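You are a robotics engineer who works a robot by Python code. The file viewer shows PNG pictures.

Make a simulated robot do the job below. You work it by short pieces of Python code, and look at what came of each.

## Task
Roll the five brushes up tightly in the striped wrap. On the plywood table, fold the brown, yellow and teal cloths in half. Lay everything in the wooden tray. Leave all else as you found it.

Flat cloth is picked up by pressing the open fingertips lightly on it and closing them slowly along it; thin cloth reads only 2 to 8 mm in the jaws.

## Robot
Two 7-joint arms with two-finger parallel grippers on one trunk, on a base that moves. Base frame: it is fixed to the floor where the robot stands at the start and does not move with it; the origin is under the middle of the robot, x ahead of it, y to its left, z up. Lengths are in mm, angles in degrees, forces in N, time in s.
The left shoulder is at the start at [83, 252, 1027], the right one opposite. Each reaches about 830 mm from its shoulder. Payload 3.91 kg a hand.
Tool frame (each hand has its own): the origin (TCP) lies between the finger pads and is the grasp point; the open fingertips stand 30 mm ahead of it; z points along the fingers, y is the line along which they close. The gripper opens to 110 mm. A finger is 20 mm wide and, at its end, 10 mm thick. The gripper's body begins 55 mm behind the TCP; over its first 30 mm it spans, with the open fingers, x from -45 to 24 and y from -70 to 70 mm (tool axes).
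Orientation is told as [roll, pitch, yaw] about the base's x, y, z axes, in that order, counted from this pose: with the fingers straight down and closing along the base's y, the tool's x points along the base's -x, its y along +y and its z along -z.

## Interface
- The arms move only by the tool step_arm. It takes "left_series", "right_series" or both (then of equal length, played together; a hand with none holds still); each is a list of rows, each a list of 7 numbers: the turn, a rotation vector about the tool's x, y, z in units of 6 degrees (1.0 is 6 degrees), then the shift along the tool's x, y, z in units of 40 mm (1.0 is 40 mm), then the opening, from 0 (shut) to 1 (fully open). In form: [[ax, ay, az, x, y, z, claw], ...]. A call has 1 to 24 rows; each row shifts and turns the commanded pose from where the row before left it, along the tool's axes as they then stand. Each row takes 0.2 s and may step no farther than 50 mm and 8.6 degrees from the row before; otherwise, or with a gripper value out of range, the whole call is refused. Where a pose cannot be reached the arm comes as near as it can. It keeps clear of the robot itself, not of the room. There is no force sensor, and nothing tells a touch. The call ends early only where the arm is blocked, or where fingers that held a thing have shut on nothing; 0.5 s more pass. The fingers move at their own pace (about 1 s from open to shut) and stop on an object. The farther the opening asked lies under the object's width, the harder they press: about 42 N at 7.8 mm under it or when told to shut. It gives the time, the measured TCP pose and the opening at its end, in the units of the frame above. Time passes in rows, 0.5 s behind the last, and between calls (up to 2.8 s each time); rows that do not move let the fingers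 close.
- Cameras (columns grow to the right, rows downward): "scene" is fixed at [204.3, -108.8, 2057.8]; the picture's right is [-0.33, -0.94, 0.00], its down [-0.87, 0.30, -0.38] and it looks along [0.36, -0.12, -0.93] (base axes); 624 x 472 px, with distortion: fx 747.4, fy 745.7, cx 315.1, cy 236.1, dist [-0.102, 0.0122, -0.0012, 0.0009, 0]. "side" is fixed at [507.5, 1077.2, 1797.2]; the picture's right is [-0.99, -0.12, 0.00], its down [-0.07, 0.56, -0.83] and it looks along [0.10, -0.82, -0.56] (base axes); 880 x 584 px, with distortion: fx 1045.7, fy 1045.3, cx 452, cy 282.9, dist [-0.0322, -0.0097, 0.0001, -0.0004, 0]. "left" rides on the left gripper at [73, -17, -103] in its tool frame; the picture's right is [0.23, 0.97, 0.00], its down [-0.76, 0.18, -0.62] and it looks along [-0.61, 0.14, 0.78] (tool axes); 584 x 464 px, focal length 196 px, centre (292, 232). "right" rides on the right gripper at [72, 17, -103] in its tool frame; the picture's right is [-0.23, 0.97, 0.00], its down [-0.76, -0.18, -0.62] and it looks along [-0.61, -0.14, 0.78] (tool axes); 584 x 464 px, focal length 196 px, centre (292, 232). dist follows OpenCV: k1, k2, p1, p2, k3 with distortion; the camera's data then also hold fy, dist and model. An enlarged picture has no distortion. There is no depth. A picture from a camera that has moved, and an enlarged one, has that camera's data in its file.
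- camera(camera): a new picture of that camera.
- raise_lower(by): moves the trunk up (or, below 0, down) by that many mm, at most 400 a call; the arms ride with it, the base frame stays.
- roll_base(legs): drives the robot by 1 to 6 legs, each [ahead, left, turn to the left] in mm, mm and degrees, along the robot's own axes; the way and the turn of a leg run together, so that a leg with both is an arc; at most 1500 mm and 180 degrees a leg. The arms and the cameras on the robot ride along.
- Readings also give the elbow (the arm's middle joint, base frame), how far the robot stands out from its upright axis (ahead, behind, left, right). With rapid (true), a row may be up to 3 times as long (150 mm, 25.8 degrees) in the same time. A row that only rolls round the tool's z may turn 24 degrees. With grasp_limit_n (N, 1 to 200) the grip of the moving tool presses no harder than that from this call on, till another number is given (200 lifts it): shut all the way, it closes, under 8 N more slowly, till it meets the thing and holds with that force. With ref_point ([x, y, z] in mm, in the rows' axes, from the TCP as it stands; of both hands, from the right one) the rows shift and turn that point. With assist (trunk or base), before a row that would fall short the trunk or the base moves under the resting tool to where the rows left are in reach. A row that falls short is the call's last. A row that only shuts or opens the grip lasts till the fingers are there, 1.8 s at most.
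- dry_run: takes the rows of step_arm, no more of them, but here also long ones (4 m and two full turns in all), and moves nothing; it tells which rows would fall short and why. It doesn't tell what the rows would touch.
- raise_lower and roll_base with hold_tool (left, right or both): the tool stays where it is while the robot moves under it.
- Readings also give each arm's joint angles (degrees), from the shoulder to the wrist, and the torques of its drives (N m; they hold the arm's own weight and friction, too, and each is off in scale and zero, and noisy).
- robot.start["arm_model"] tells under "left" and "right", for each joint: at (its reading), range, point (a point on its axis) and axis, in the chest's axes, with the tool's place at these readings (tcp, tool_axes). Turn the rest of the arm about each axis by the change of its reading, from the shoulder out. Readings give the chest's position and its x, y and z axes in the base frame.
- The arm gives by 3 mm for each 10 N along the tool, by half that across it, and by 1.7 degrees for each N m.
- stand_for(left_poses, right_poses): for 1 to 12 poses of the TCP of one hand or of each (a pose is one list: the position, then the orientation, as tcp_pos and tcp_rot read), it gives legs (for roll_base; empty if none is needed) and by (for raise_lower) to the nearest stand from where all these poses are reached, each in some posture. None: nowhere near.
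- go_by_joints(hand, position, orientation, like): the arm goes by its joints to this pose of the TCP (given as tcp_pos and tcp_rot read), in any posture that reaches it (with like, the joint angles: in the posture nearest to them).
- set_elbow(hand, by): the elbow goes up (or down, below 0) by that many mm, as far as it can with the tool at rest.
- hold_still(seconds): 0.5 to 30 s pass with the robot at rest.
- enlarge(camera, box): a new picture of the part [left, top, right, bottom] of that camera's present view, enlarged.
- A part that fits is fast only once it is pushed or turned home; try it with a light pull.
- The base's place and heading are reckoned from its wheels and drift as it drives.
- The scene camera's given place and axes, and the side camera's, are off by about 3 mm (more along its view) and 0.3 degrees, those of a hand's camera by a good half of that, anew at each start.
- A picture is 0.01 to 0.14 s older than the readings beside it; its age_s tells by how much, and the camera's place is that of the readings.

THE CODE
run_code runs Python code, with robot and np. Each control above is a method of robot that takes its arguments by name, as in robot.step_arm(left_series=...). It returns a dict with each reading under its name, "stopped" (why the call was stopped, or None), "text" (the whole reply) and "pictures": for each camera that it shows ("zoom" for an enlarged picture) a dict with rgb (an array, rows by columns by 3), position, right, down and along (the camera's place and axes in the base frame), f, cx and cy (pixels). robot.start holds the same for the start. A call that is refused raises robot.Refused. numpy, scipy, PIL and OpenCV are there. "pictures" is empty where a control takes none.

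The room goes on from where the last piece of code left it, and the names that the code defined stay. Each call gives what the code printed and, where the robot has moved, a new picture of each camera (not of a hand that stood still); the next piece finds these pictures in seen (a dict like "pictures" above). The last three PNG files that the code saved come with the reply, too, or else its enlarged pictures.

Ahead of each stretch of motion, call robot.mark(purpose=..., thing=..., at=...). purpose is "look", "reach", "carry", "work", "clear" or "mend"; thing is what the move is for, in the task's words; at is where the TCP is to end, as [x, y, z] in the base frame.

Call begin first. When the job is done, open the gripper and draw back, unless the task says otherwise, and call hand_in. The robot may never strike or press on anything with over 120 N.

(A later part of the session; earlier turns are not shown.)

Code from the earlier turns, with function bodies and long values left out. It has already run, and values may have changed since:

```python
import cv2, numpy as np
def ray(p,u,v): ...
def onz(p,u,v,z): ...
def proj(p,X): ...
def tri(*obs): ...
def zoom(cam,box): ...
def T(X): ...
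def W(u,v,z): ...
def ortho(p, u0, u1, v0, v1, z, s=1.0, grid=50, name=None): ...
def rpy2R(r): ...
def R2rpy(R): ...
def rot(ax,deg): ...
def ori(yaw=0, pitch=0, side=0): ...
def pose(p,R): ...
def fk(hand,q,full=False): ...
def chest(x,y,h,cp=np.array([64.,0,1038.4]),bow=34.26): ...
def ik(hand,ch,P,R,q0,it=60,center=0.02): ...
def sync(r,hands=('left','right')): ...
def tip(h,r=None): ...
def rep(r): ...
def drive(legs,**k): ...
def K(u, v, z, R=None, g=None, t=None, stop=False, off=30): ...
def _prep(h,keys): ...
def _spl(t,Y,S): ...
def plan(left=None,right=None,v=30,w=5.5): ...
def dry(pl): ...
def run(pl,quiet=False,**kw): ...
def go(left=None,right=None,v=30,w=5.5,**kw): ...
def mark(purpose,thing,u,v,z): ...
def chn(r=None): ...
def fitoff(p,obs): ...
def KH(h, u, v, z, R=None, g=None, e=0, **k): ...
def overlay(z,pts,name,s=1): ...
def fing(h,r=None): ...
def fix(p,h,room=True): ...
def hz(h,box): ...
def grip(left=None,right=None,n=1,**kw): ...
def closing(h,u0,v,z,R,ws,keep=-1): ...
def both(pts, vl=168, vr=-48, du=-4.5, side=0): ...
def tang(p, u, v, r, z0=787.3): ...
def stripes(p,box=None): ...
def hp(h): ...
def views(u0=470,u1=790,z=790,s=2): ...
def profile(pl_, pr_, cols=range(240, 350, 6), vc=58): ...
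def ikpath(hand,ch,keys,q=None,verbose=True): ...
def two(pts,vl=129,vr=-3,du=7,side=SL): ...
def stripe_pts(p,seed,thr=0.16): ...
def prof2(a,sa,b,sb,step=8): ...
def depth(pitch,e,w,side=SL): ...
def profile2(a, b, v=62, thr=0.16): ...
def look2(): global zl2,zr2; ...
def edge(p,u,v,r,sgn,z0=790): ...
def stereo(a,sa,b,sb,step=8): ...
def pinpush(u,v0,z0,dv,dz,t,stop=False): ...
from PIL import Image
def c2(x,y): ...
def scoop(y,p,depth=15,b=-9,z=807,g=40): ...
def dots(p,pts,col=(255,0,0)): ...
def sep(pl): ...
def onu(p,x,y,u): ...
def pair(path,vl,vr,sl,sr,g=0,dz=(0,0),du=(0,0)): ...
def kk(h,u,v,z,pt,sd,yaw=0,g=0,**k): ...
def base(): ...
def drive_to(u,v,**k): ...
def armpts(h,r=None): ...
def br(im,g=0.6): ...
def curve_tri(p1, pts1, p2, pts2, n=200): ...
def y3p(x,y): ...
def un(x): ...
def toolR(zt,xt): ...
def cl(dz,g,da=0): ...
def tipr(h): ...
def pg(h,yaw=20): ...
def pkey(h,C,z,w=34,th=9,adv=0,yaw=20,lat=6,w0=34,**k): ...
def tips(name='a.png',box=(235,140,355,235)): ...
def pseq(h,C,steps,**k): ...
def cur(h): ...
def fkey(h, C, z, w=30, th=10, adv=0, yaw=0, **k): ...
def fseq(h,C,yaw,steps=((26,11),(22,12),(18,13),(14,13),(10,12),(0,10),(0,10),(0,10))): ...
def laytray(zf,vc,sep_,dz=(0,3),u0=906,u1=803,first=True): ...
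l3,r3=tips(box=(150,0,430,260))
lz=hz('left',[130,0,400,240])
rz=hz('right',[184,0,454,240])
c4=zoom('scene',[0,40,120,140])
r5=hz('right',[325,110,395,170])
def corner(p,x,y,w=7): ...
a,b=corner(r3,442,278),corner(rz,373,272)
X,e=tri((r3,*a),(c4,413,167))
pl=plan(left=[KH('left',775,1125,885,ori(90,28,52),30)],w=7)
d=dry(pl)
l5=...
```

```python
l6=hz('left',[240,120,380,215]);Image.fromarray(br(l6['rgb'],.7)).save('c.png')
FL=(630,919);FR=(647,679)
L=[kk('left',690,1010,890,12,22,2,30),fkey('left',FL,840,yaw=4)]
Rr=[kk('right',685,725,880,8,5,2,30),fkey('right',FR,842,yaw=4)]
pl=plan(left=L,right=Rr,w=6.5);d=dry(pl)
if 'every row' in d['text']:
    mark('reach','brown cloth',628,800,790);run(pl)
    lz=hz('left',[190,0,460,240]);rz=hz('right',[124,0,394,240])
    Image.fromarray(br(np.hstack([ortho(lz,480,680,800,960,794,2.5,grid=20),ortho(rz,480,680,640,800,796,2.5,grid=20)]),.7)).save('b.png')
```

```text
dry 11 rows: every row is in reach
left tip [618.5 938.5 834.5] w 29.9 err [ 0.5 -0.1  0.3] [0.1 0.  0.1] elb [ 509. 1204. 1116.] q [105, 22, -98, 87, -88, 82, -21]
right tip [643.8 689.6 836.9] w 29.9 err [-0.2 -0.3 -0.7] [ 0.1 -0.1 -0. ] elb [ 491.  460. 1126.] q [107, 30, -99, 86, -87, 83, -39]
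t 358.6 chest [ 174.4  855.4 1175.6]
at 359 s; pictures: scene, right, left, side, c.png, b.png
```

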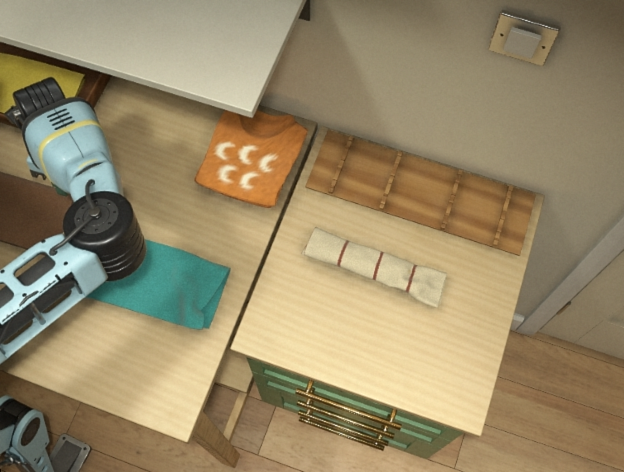

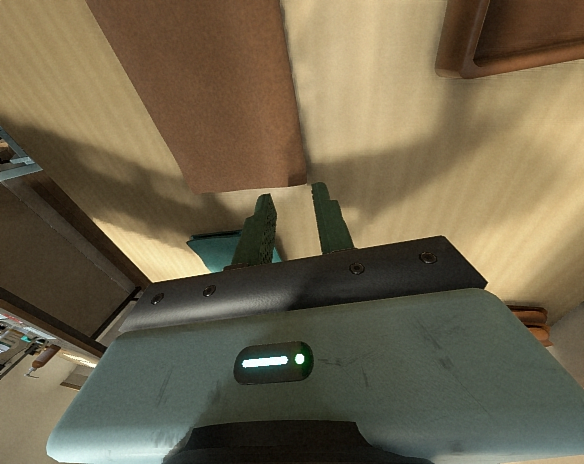

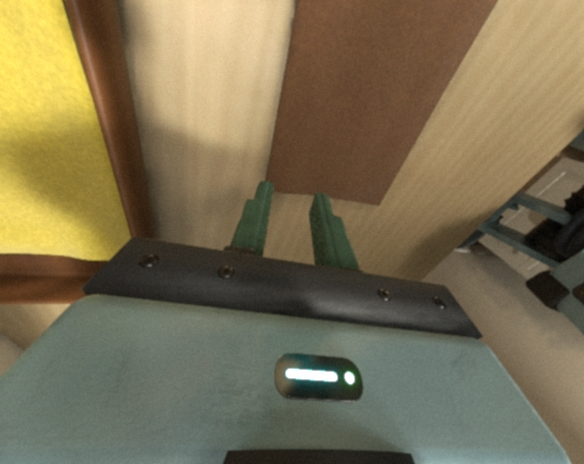

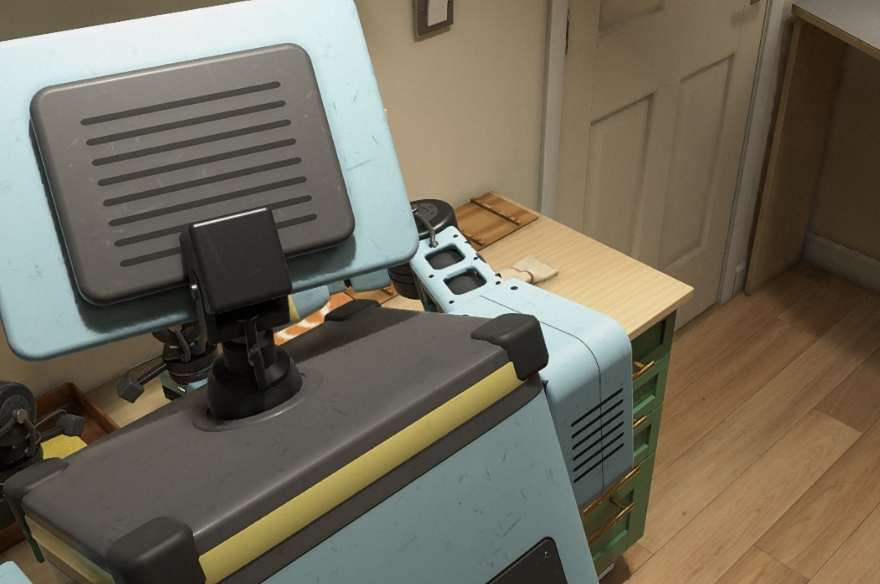

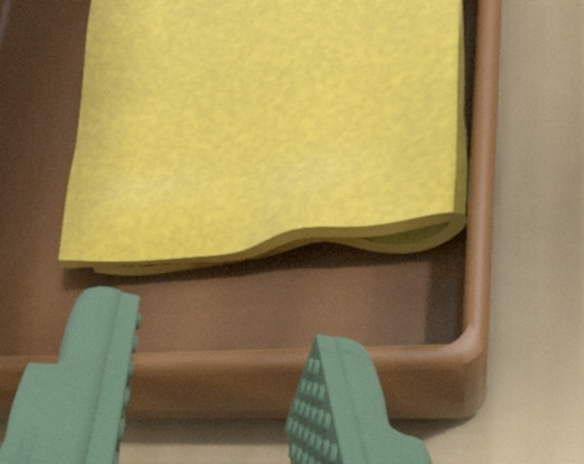

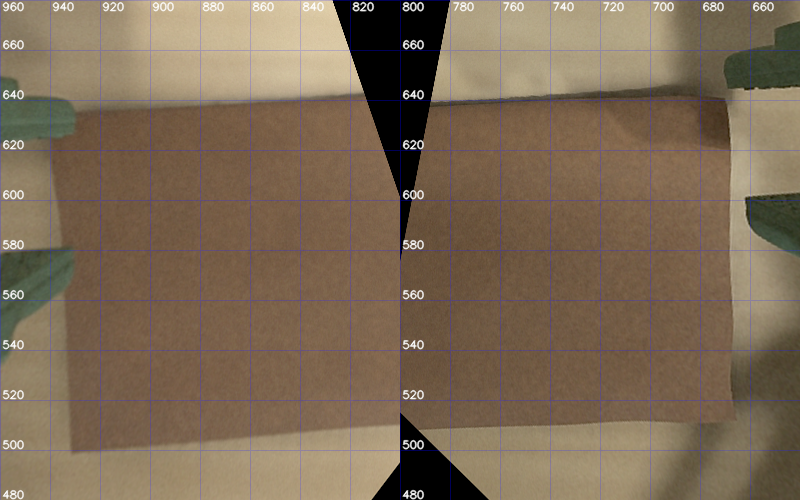

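```python
FL=(634.5,923);FR=(640.5,682);ZF={'left':787.5,'right':790.3}
go(left=[fkey('left',FL,812,yaw=3,t=1),fkey('left',FL,ZF['left'],yaw=3,t=2)],right=[fkey('right',FR,814,yaw=3,t=1),fkey('right',FR,ZF['right'],yaw=3,t=2)])
l3,r3=tips()
```

```text
left tip [622.3 942.1 781.7] w 29.9 err [-0.2 -0.5 -0. ] [0.2 0.1 0. ] elb [ 506. 1195. 1088.] q [100, 20, -100, 82, -91, 78, -25]
right tip [637.1 692.3 786.2] w 29.9 err [-0.5 -0.5  0.3] [ 0.1 -0.2  0.2] elb [ 490.  466. 1099.] q [102, 29, -101, 84, -91, 78, -39]
t 359.7 chest [ 174.3  855.1 1175.7]
at 360 s; pictures: scene, right, left, side, a.png
```

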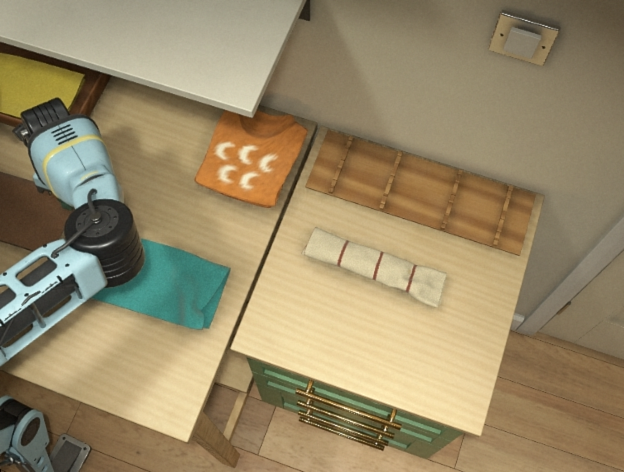

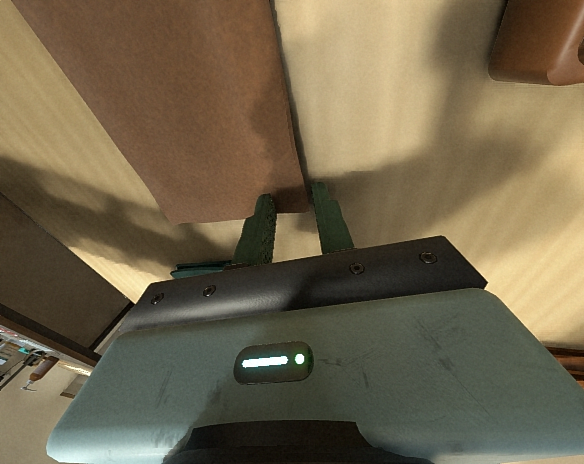

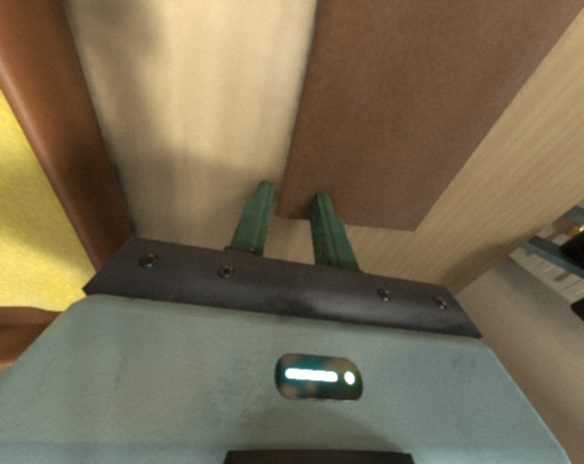

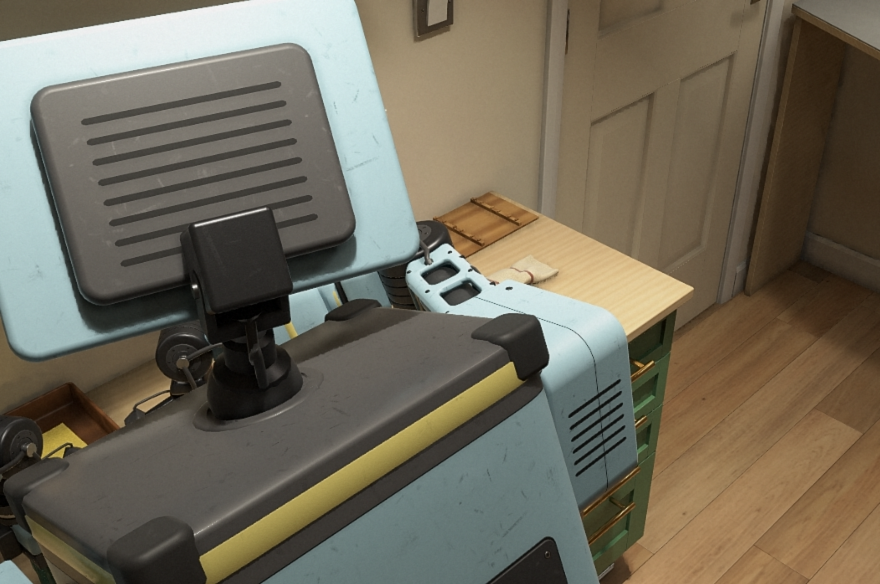

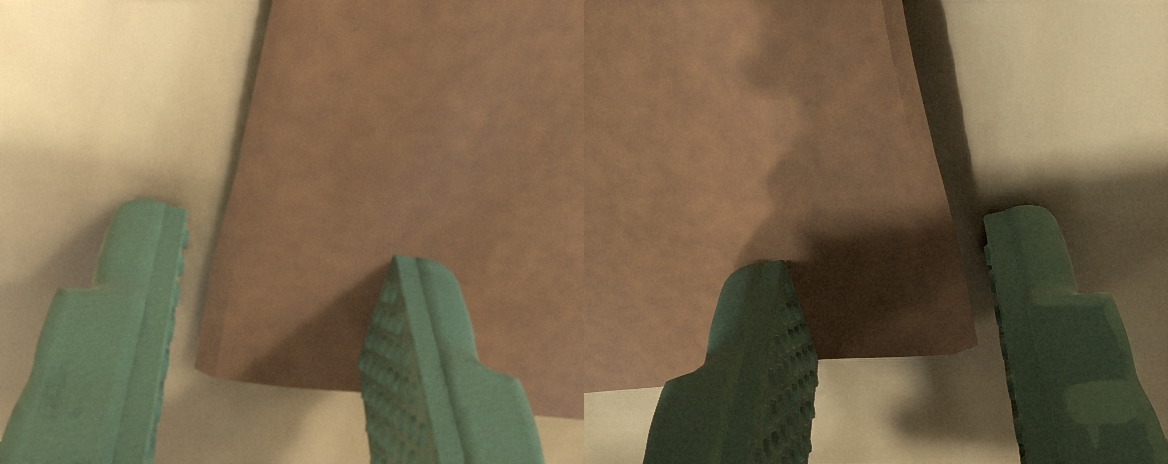

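```python
ZF={'left':785.7,'right':788.8}
r=go(left=fseq('left',FL,3),right=fseq('right',FR,3),grasp_limit_n=25)
l3,r3=tips()
if min(r['left_grip_width'],r['right_grip_width'])>3.5:
    pL,pR=cur('left'),cur('right')
    L=[kk('left',pL[0]-3,pL[1],825,0,3,3),kk('left',600,925,890,16,7,1),kk('left',610,945,968,32,8,0)]
    Rr=[kk('right',pR[0]-4,pR[1],827,0,3,3),kk('right',602,684,892,16,7,1),kk('right',610,704,971,32,8,0)]
    pl=plan(left=L,right=Rr,v=20);d=dry(pl)
    if 'every row' in d['text']:
        mark('carry','brown cloth',610,825,968);run(pl)
        l3,r3=tips('b.png',box=(190,0,440,240))
```

```text
left tip [612.  941.7 785.1] w 5.5 err [ 0.5 -0.9  2.2] [ 0.1  0.  -0. ] elb [ 506. 1200. 1093.] q [102, 21, -101, 85, -91, 78, -23]
right tip [625.8 692.6 788.1] w 4.1 err [-0.7 -0.1  0.6] [-0.1 -0.  -0.2] elb [ 489.  461. 1104.] q [103, 30, -102, 87, -90, 78, -36]
t 361.4 chest [ 174.5  855.5 1174.6]
dry 9 rows: every row is in reach
left tip [608.8 964.7 961.8] w 2.8 err [-0.1  0.2 -0.4] [-0.1  0.2  0.2] elb [ 465. 1301. 1183.] q [118, 40, -99, 131, -124, 77, 4]
right tip [617.4 715.3 965.5] w 3.9 err [-0.7  0.6 -1.2] [-0.1 -0.1  0. ] elb [ 444.  383. 1174.] q [116, 46, -96, 131, -123, 76, -2]
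t 363.7 chest [ 174.9  855.4 1174.7]
at 364 s; pictures: scene, right, left, side, a.png, b.png
```

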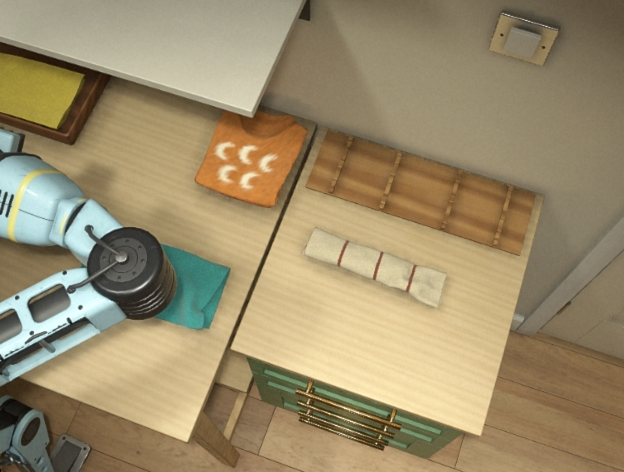

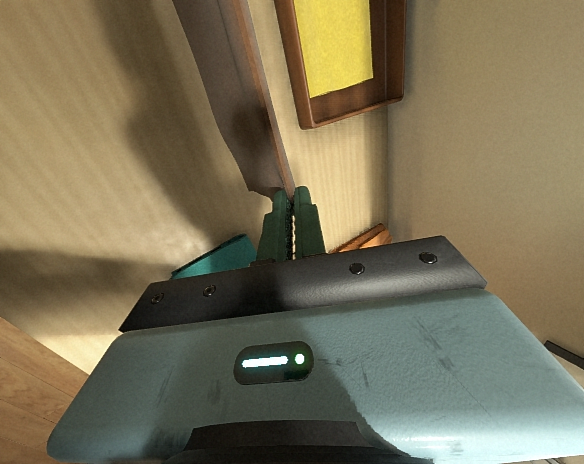

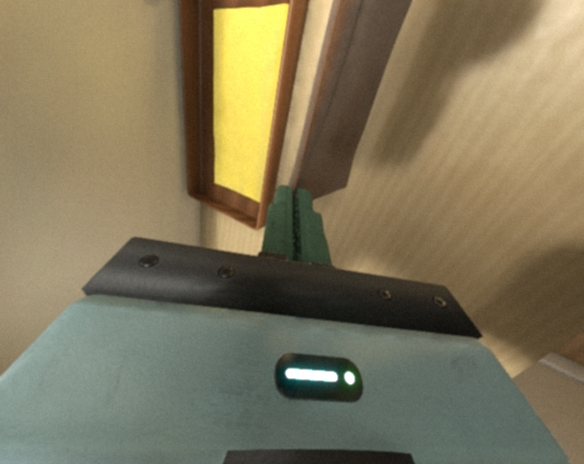

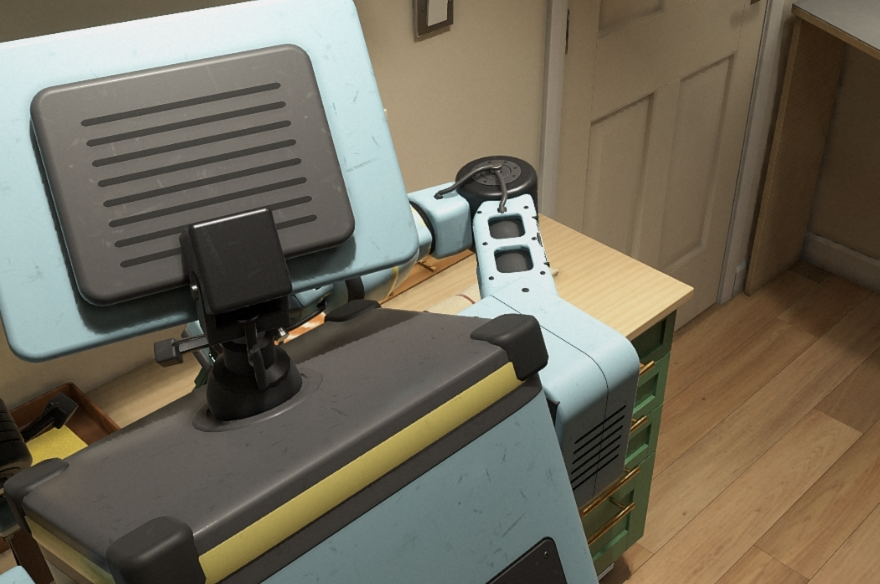

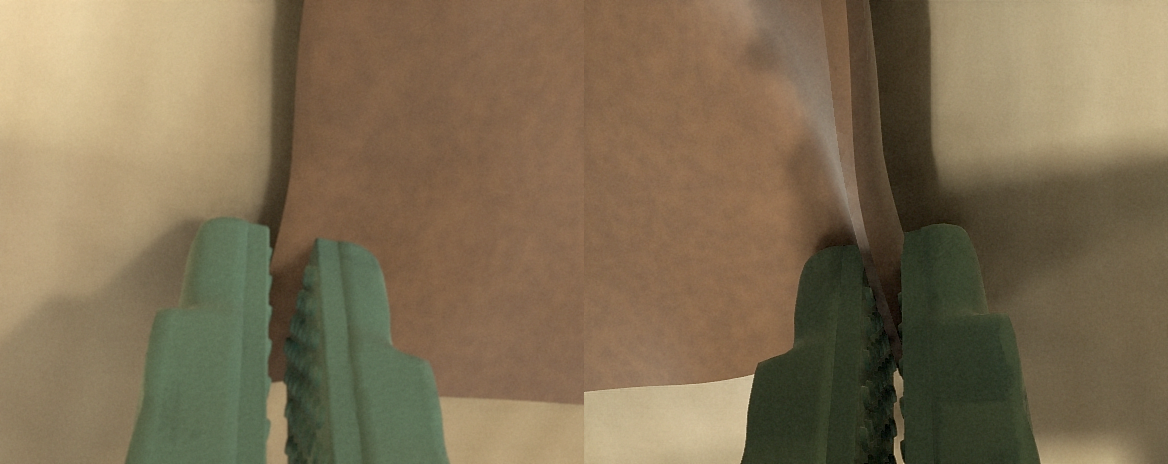

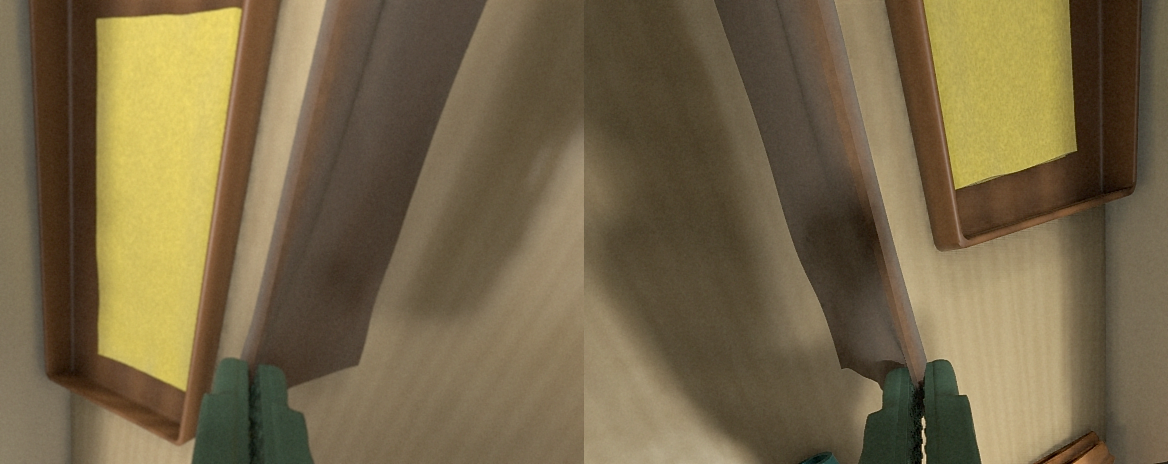

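```python
def laystack(zt,vc,s,u0=868,zend=None,dz=(0,3),pre=[]):
    z=zt-803;zend=zend or 836+z
    path=pre+[(u0-14,950+z,55),(u0,931+z,55,dict(t=2,stop=True)),(u0-30,918+z,53),(799,894+z,46),(773,861+z,38),(763,zend,31)]
    return plan(**pair(path,vc+s/2,vc-s/2,8,8,dz=dz),v=20)
pl=laystack(803,912,240,pre=[(690,970,44,dict(dv=-42)),(780,966,53,dict(dv=-6))]);d=dry(pl);print(sep(pl))
if 'every row' in d['text']:
    mark('carry','brown cloth',763,912,836);run(pl)
    l3,r3=tips(box=(150,0,430,260))
    c4=zoom('scene',[0,40,120,140]);Image.fromarray(br(c4['rgb'],.8)).save('b.png')
```

```text
dry 23 rows: every row is in reach
[241, 241, 240, 240, 240, 240, 240, 240, 240, 240, 240, 240, 240, 240, 240, 240, 240, 240, 240, 240, 240, 240, 240]
left tip [ 761.6 1051.7  830.8] w 2.5 err [-0.4  0.3  0.5] [-0.2 -0.1  0.1] elb [ 464. 1299. 1134.] q [108, 40, -109, 94, -124, 46, -21]
right tip [770.9 802.4 834.3] w 3.9 err [-0.3 -0.3 -0.5] [-0.1 -0.4 -0.1] elb [ 509.  517. 1107.] q [104, 20, -102, 84, -128, 56, -14]
t 371.8 chest [ 174.   855.  1176.4]
at 372 s; pictures: scene, right, left, side, a.png, b.png
```

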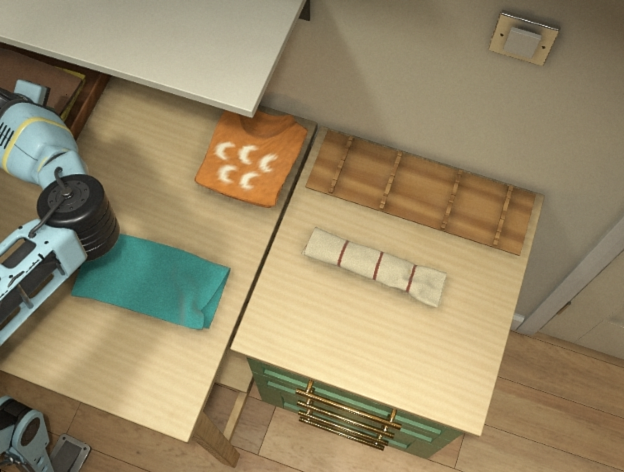

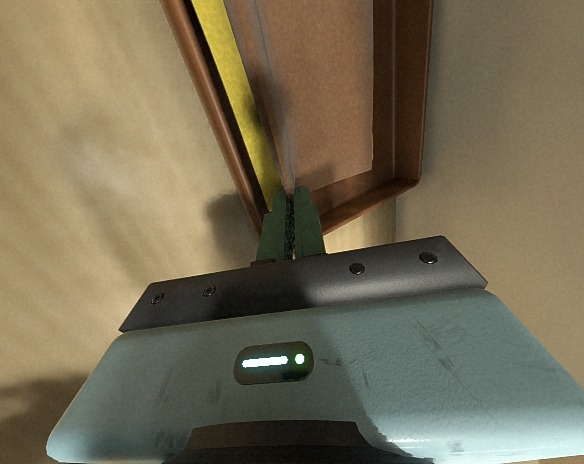

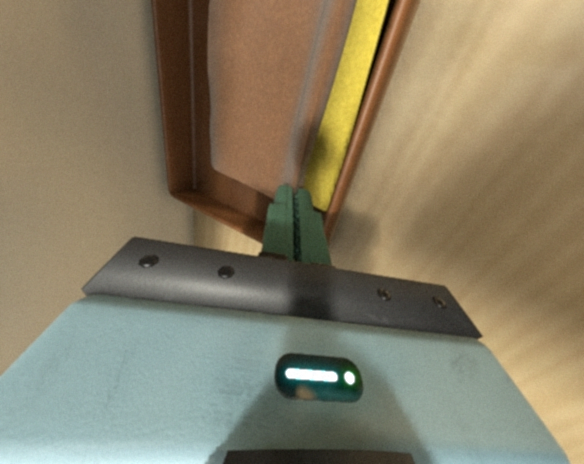

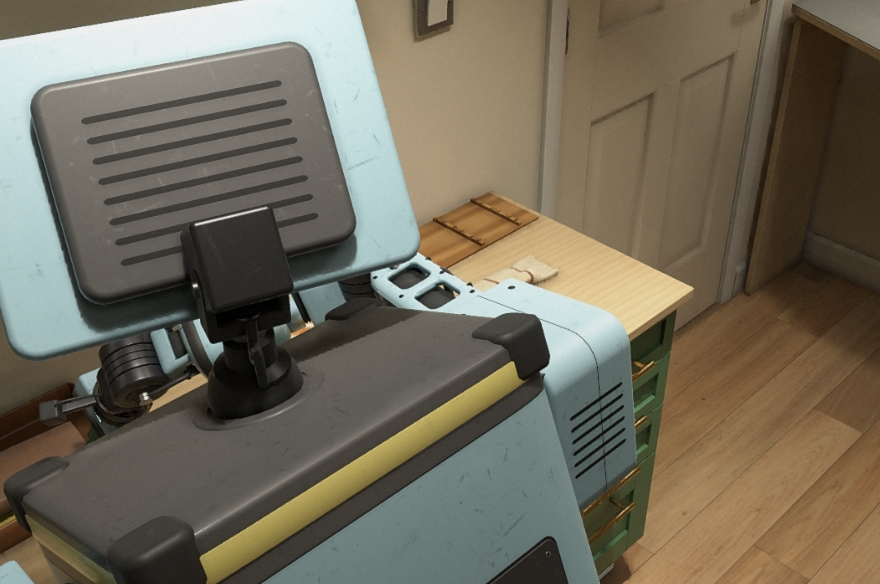

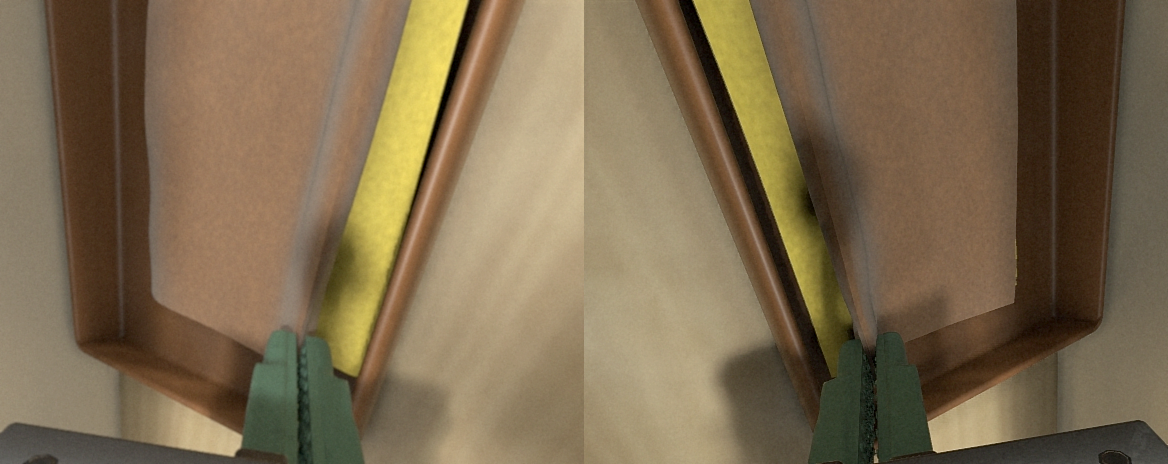

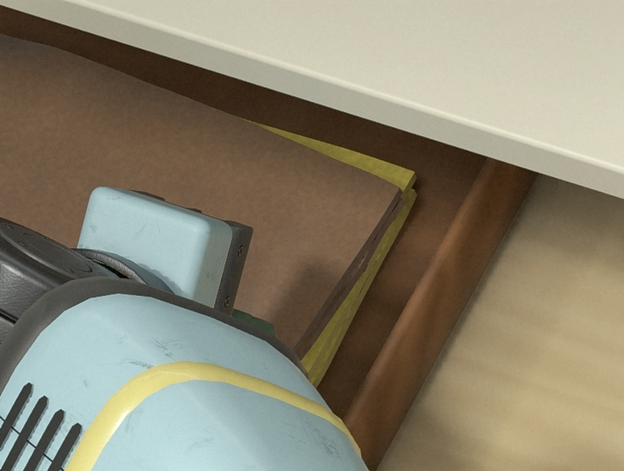

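```python
l5=hz('left',[175,60,315,200]);c5=zoom('scene',[0,35,90,100]);s5=zoom('side',[0,390,110,480])
Image.fromarray(br(l5['rgb'],.7)).resize((1168,928),Image.BICUBIC).save('a.png');Image.fromarray(br(c5['rgb'],.6)).save('b.png');Image.fromarray(br(s5['rgb'],.55)).save('c.png')
print([T(onz(l3,x,y,803)).round() for x,y in ((158,302),(150,200),(146,30))],[T(onz(r3,x,y,812)).round() for x,y in ((430,302),(432,150),(432,10))])
```

```text
[array([ 878., 1049.,  803.]), array([887., 994., 803.]), array([892., 925., 803.])] [array([874., 778., 812.]), array([878., 854., 812.]), array([880., 904., 812.])]
at 372 s; pictures: a.png, b.png, c.png
```

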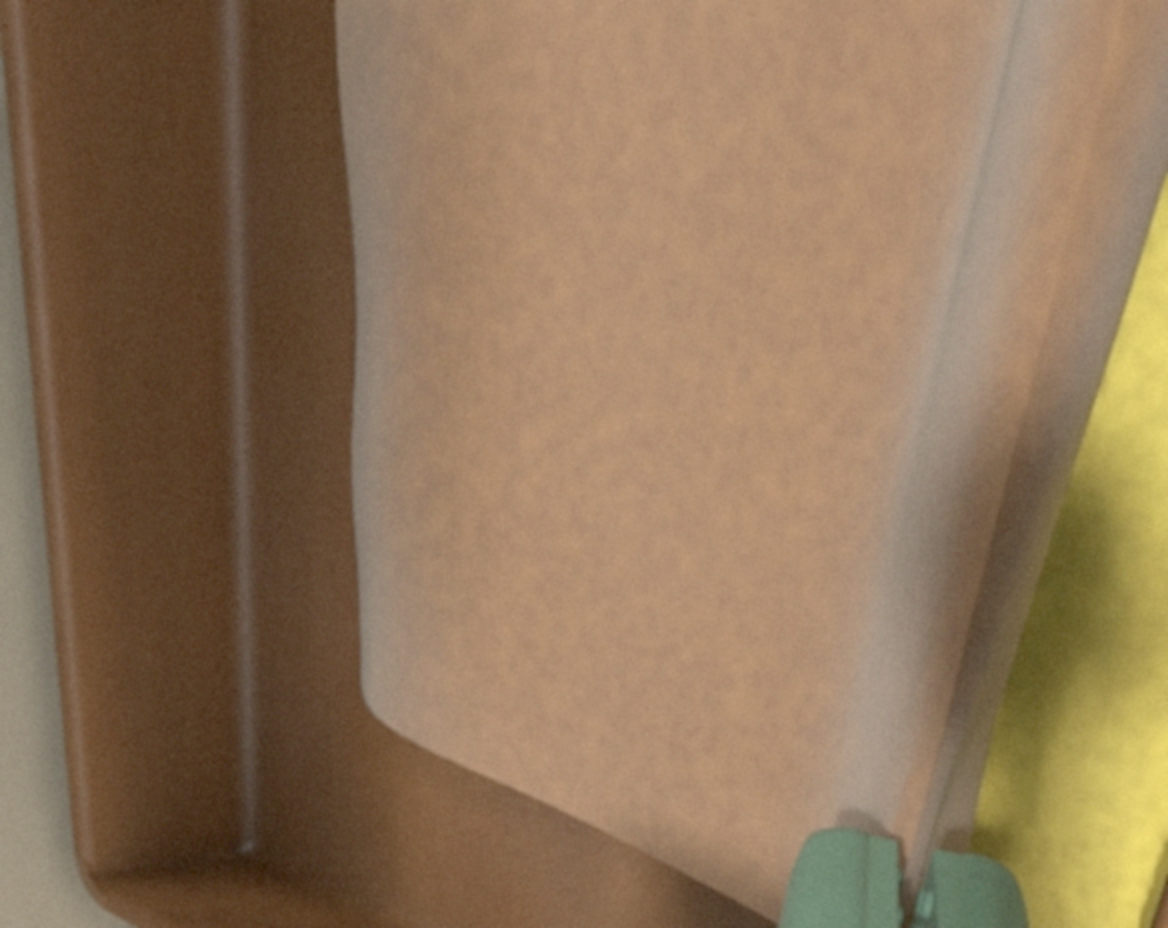

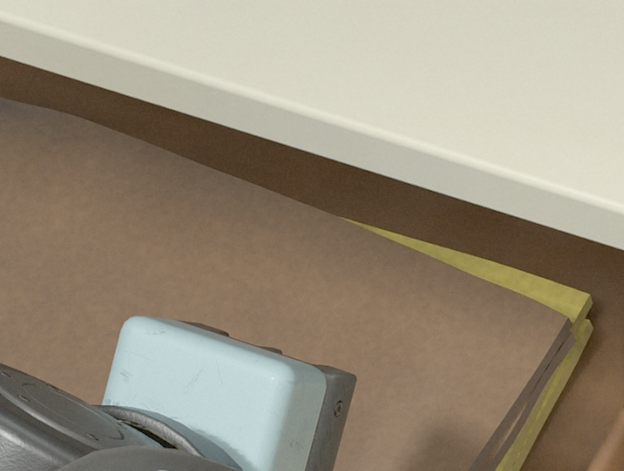

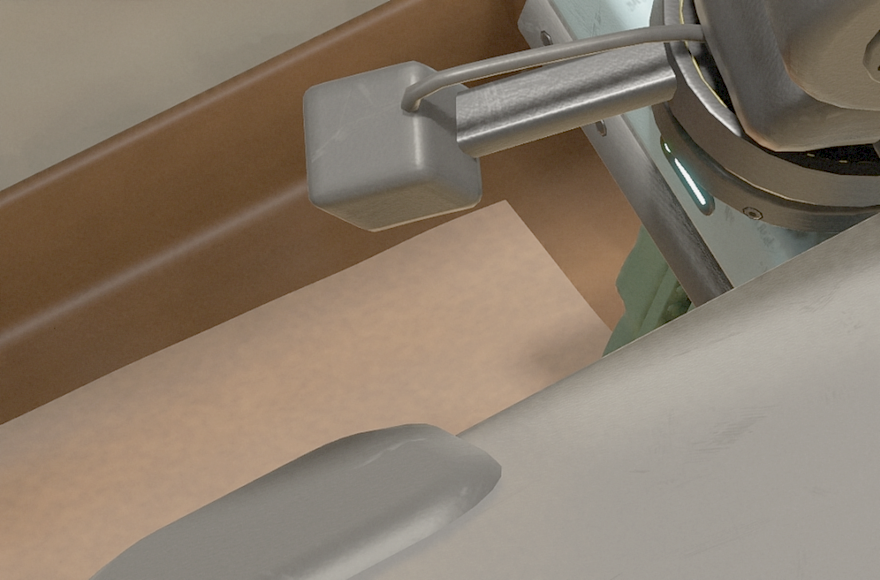

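```python
path=[(778,868,39),(812,910,48),(858,945,54),(893,960,56,dict(stop=True))]
pl=plan(**pair(path,912+120,912-120,8,8,dz=(0,3)),v=24);d=dry(pl)
if 'every row' in d['text']:
    mark('mend','brown cloth',893,912,960);run(pl);print(armpts('left')[-2:],armpts('right')[-2:])
    l3,r3=tips(box=(190,0,470,260))
    s5=zoom('side',[0,330,130,480]);Image.fromarray(br(s5['rgb'],.55)).save('c.png')
```

```text
dry 7 rows: every row is in reach
left tip [ 892.6 1051.4  954.1] w 2.5 err [ 0.6 -0.1 -0.1] [ 0.1  0.1 -0.1] elb [ 482. 1273. 1152.] q [112, 35, -104, 81, -142, 38, -16]
right tip [900.6 803.1 958.2] w 3.9 err [-0.3  0.3 -0.5] [ 0.   0.1 -0. ] elb [ 520.  545. 1137.] q [109, 15, -98, 69, -144, 47, -13]
t 374.0 chest [ 174.5  855.1 1175.7]
[[712.0, 1082.0, 1076.0], [757.0, 1074.0, 1045.0]] [[720.0, 772.0, 1081.0], [765.0, 780.0, 1051.0]]
at 375 s; pictures: scene, right, left, side, a.png, c.png
```

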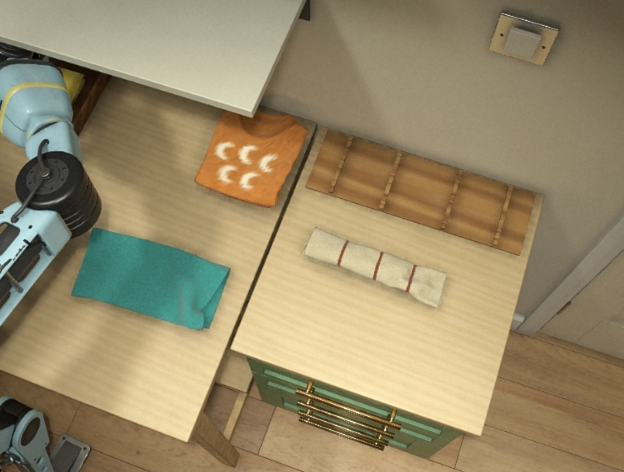

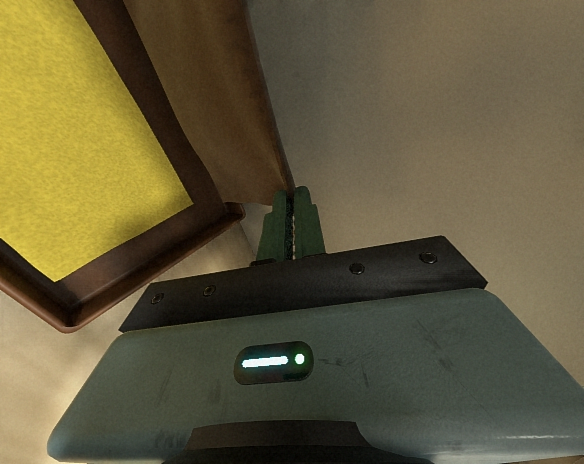

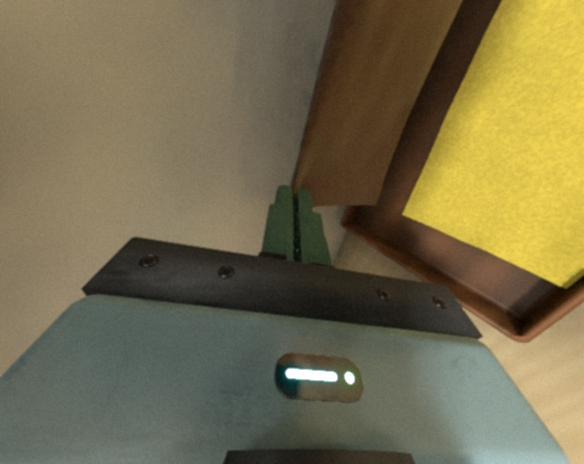

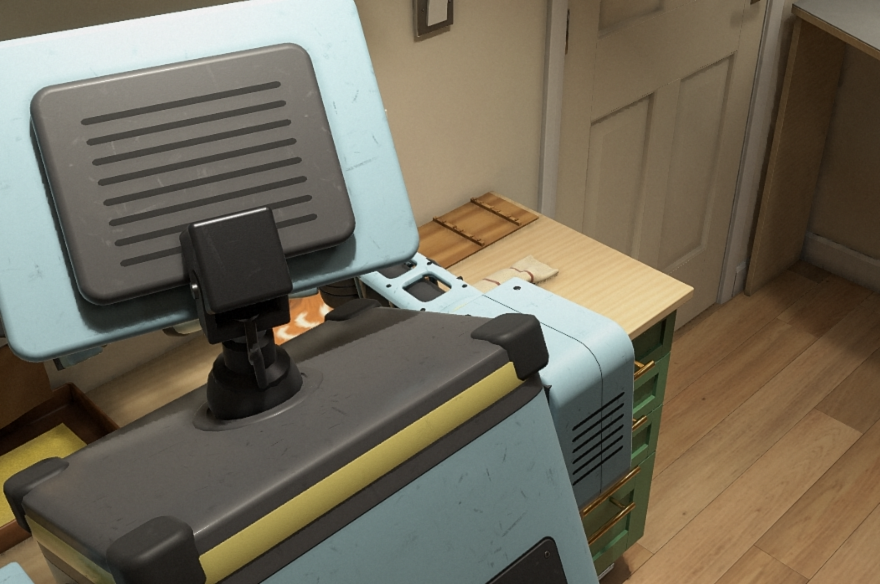

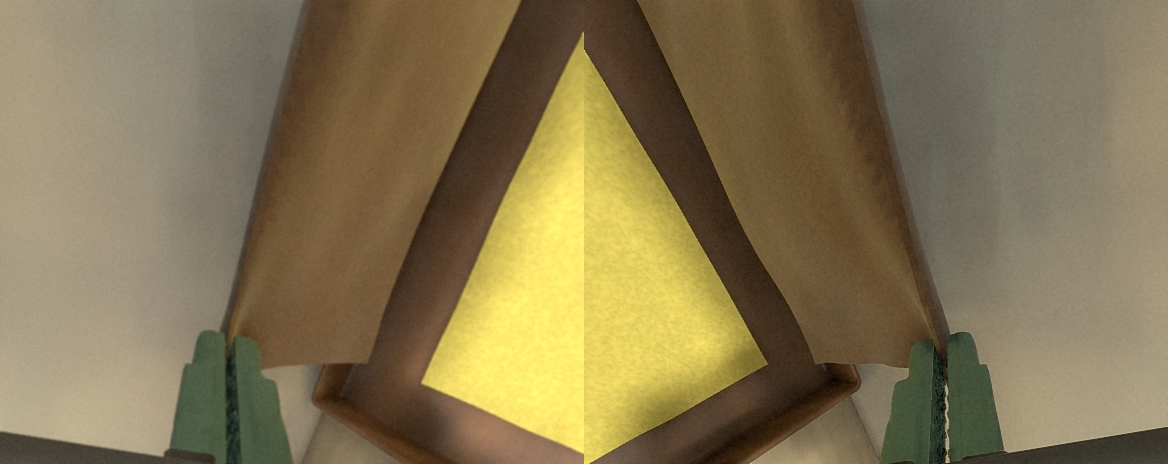

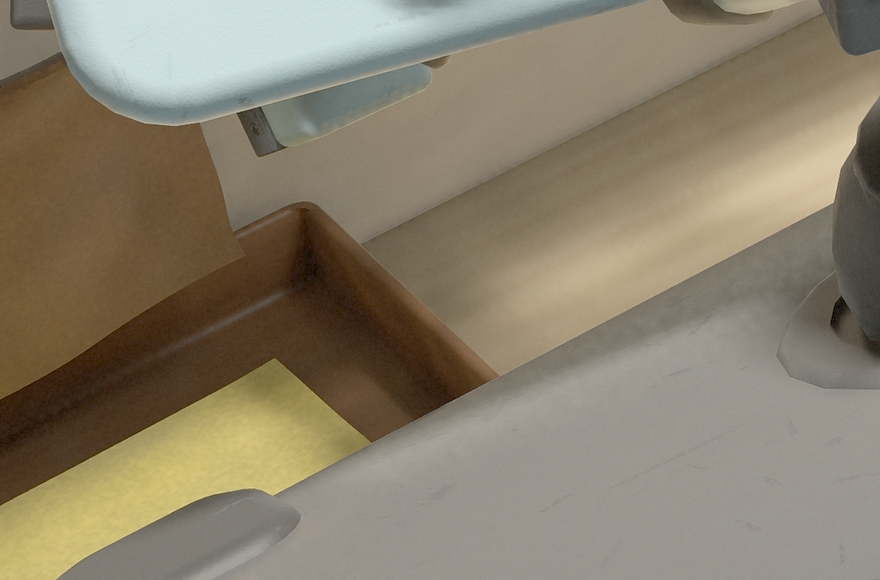

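```python
print([onu(l3,368,363,u).round() for u in (885,895,905)],T(tri((r3,231,364),(s5,244,257))[0]).round())
path=[(876,944,55),(848,927,53),(814,902,48),(781,870,39),(763,837,31)]
pl=plan(**pair(path,912+120,912-120,8,8,dz=(0,3)),v=18)
mark('carry','brown cloth',763,912,837);run(pl)
l3,r3=tips(box=(150,0,430,260))
l5=hz('left',[175,60,315,200]);c5=zoom('scene',[0,35,100,110])
Image.fromarray(br(l5['rgb'],.7)).save('b.png');Image.fromarray(br(c5['rgb'],.6)).save('c.png')
```

```text
[array([ 885., 1038.,  854.]), array([ 895., 1044.,  834.]), array([ 905., 1050.,  814.])] [899. 778. 845.]
left tip [ 761.6 1051.8  831.1] w 2.5 err [-0.4  0.3 -0.1] [ 0.1 -0.1 -0.1] elb [ 463. 1300. 1133.] q [108, 40, -108, 94, -124, 47, -21]
right tip [770.  802.7 834.2] w 3.9 err [-1.1 -0.2 -1.6] [ 0.3 -0.1  0. ] elb [ 509.  515. 1105.] q [103, 20, -101, 84, -128, 57, -14]
t 377.8 chest [ 174.   855.2 1176.5]
at 378 s; pictures: scene, right, left, side, a.png, b.png, c.png
```

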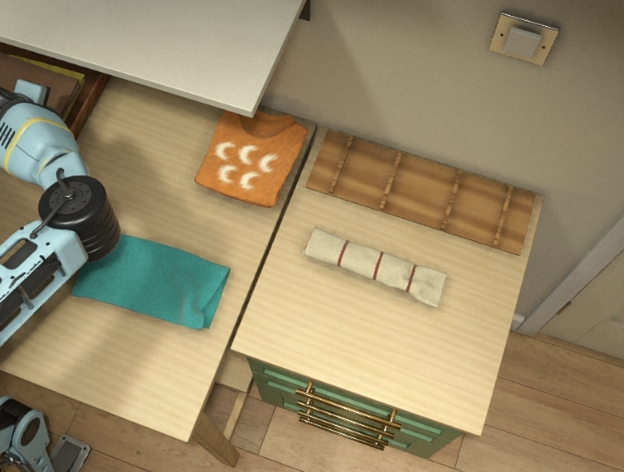

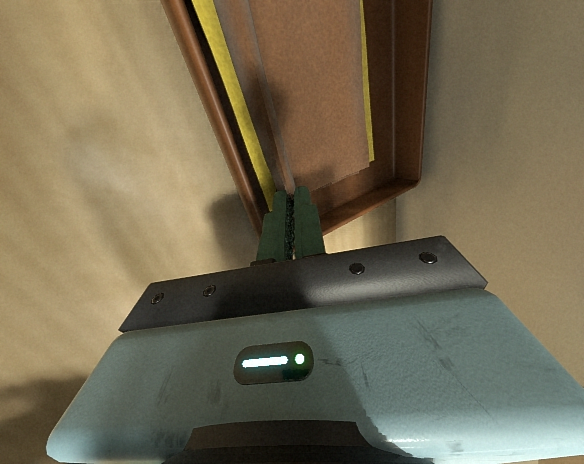

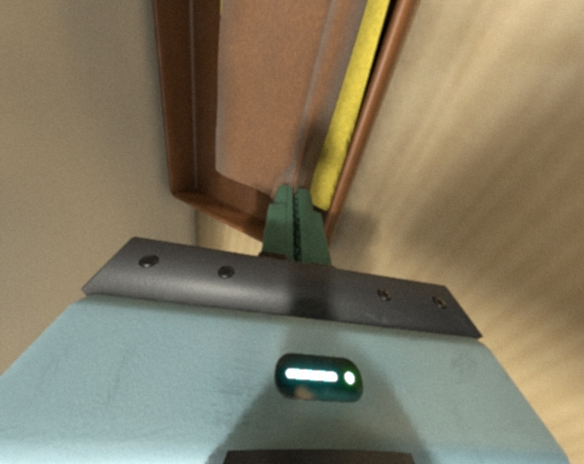

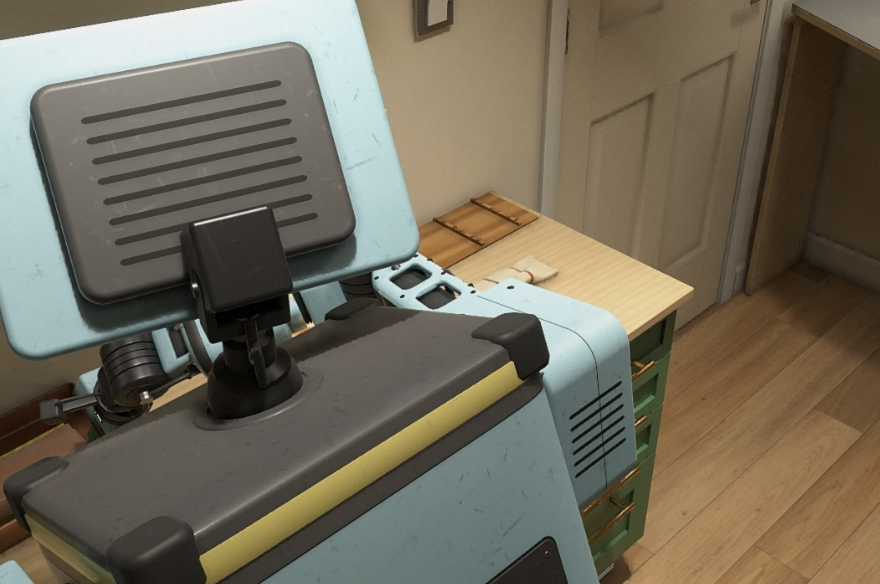

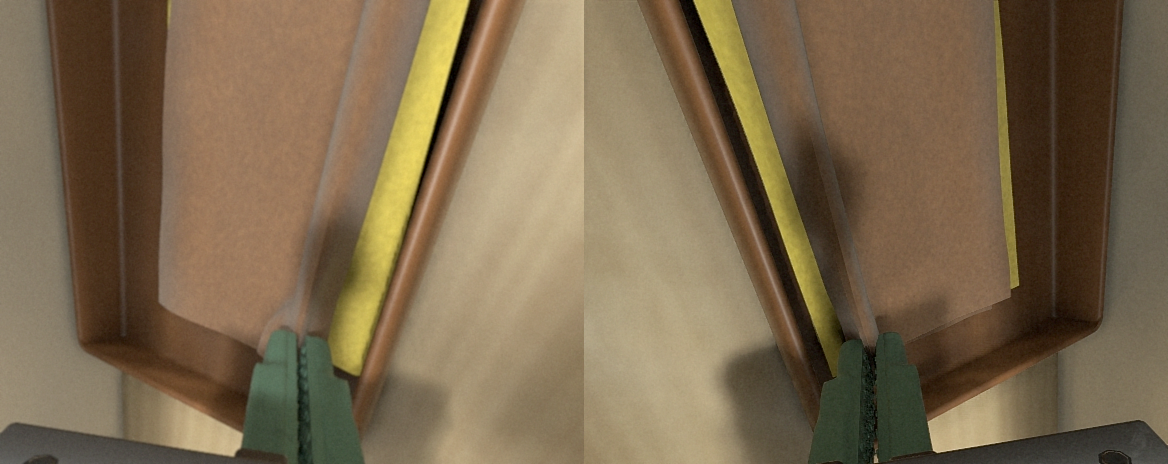

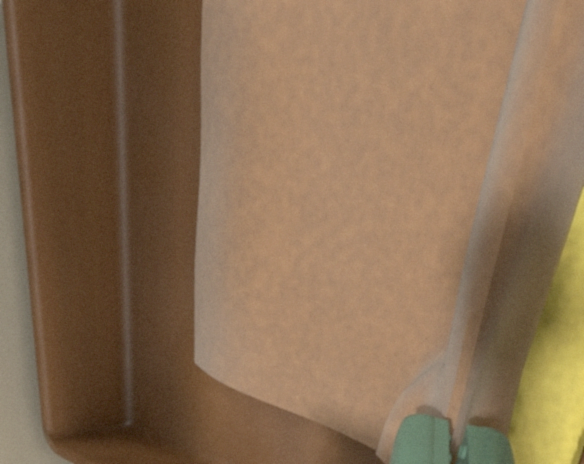

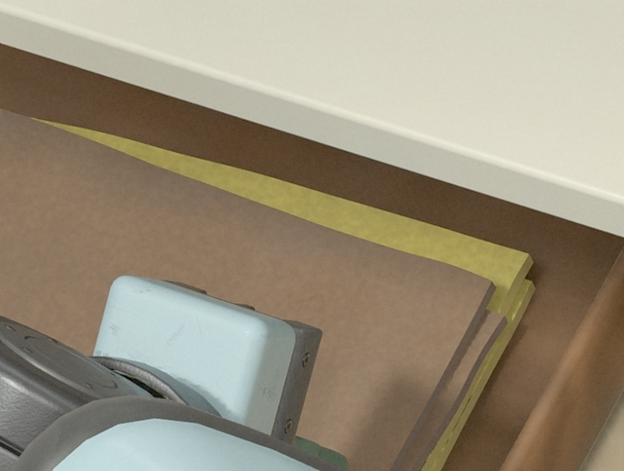

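```python
pl=plan(**pair([(762,836,31,dict(g=15,t=2,stop=True)),(750,856,30,dict(g=20,t=2,w=3)),(730,900,26,dict(g=30,w=8))],912+120,912-120,8,8,dz=(0,2)),v=20)
mark('clear','brown cloth',730,912,900)
run(pl)
lz=hz('left',[130,0,400,240]);rz=hz('right',[184,0,454,240])
Image.fromarray(br(np.hstack([ortho(lz,720,950,890,1100,810,2.5),ortho(rz,720,950,730,930,812,2.5)]),.7)).save('b.png')
Image.fromarray(br(np.hstack([lz['rgb'],rz['rgb']]),.8)).save('a.png')
c4=zoom('scene',[0,40,120,140]);Image.fromarray(br(c4['rgb'],.7)).save('c.png')
```

```text
left tip [ 728.8 1059.4  893.7] w 30.6 err [-0.2 -0.1 -0.5] [-0.  0.  0.] elb [ 448. 1323. 1171.] q [117, 45, -107, 103, -112, 55, -25]
right tip [737.4 794.6 897. ] w 29.9 err [-0.5 -0.3 -0.7] [ 0.2  0.1 -0.2] elb [ 507.  491. 1145.] q [110, 25, -98, 93, -117, 65, -15]
t 379.6 chest [ 174.6  855.3 1175.2]
at 380 s; pictures: scene, right, left, side, b.png, a.png, c.png
```

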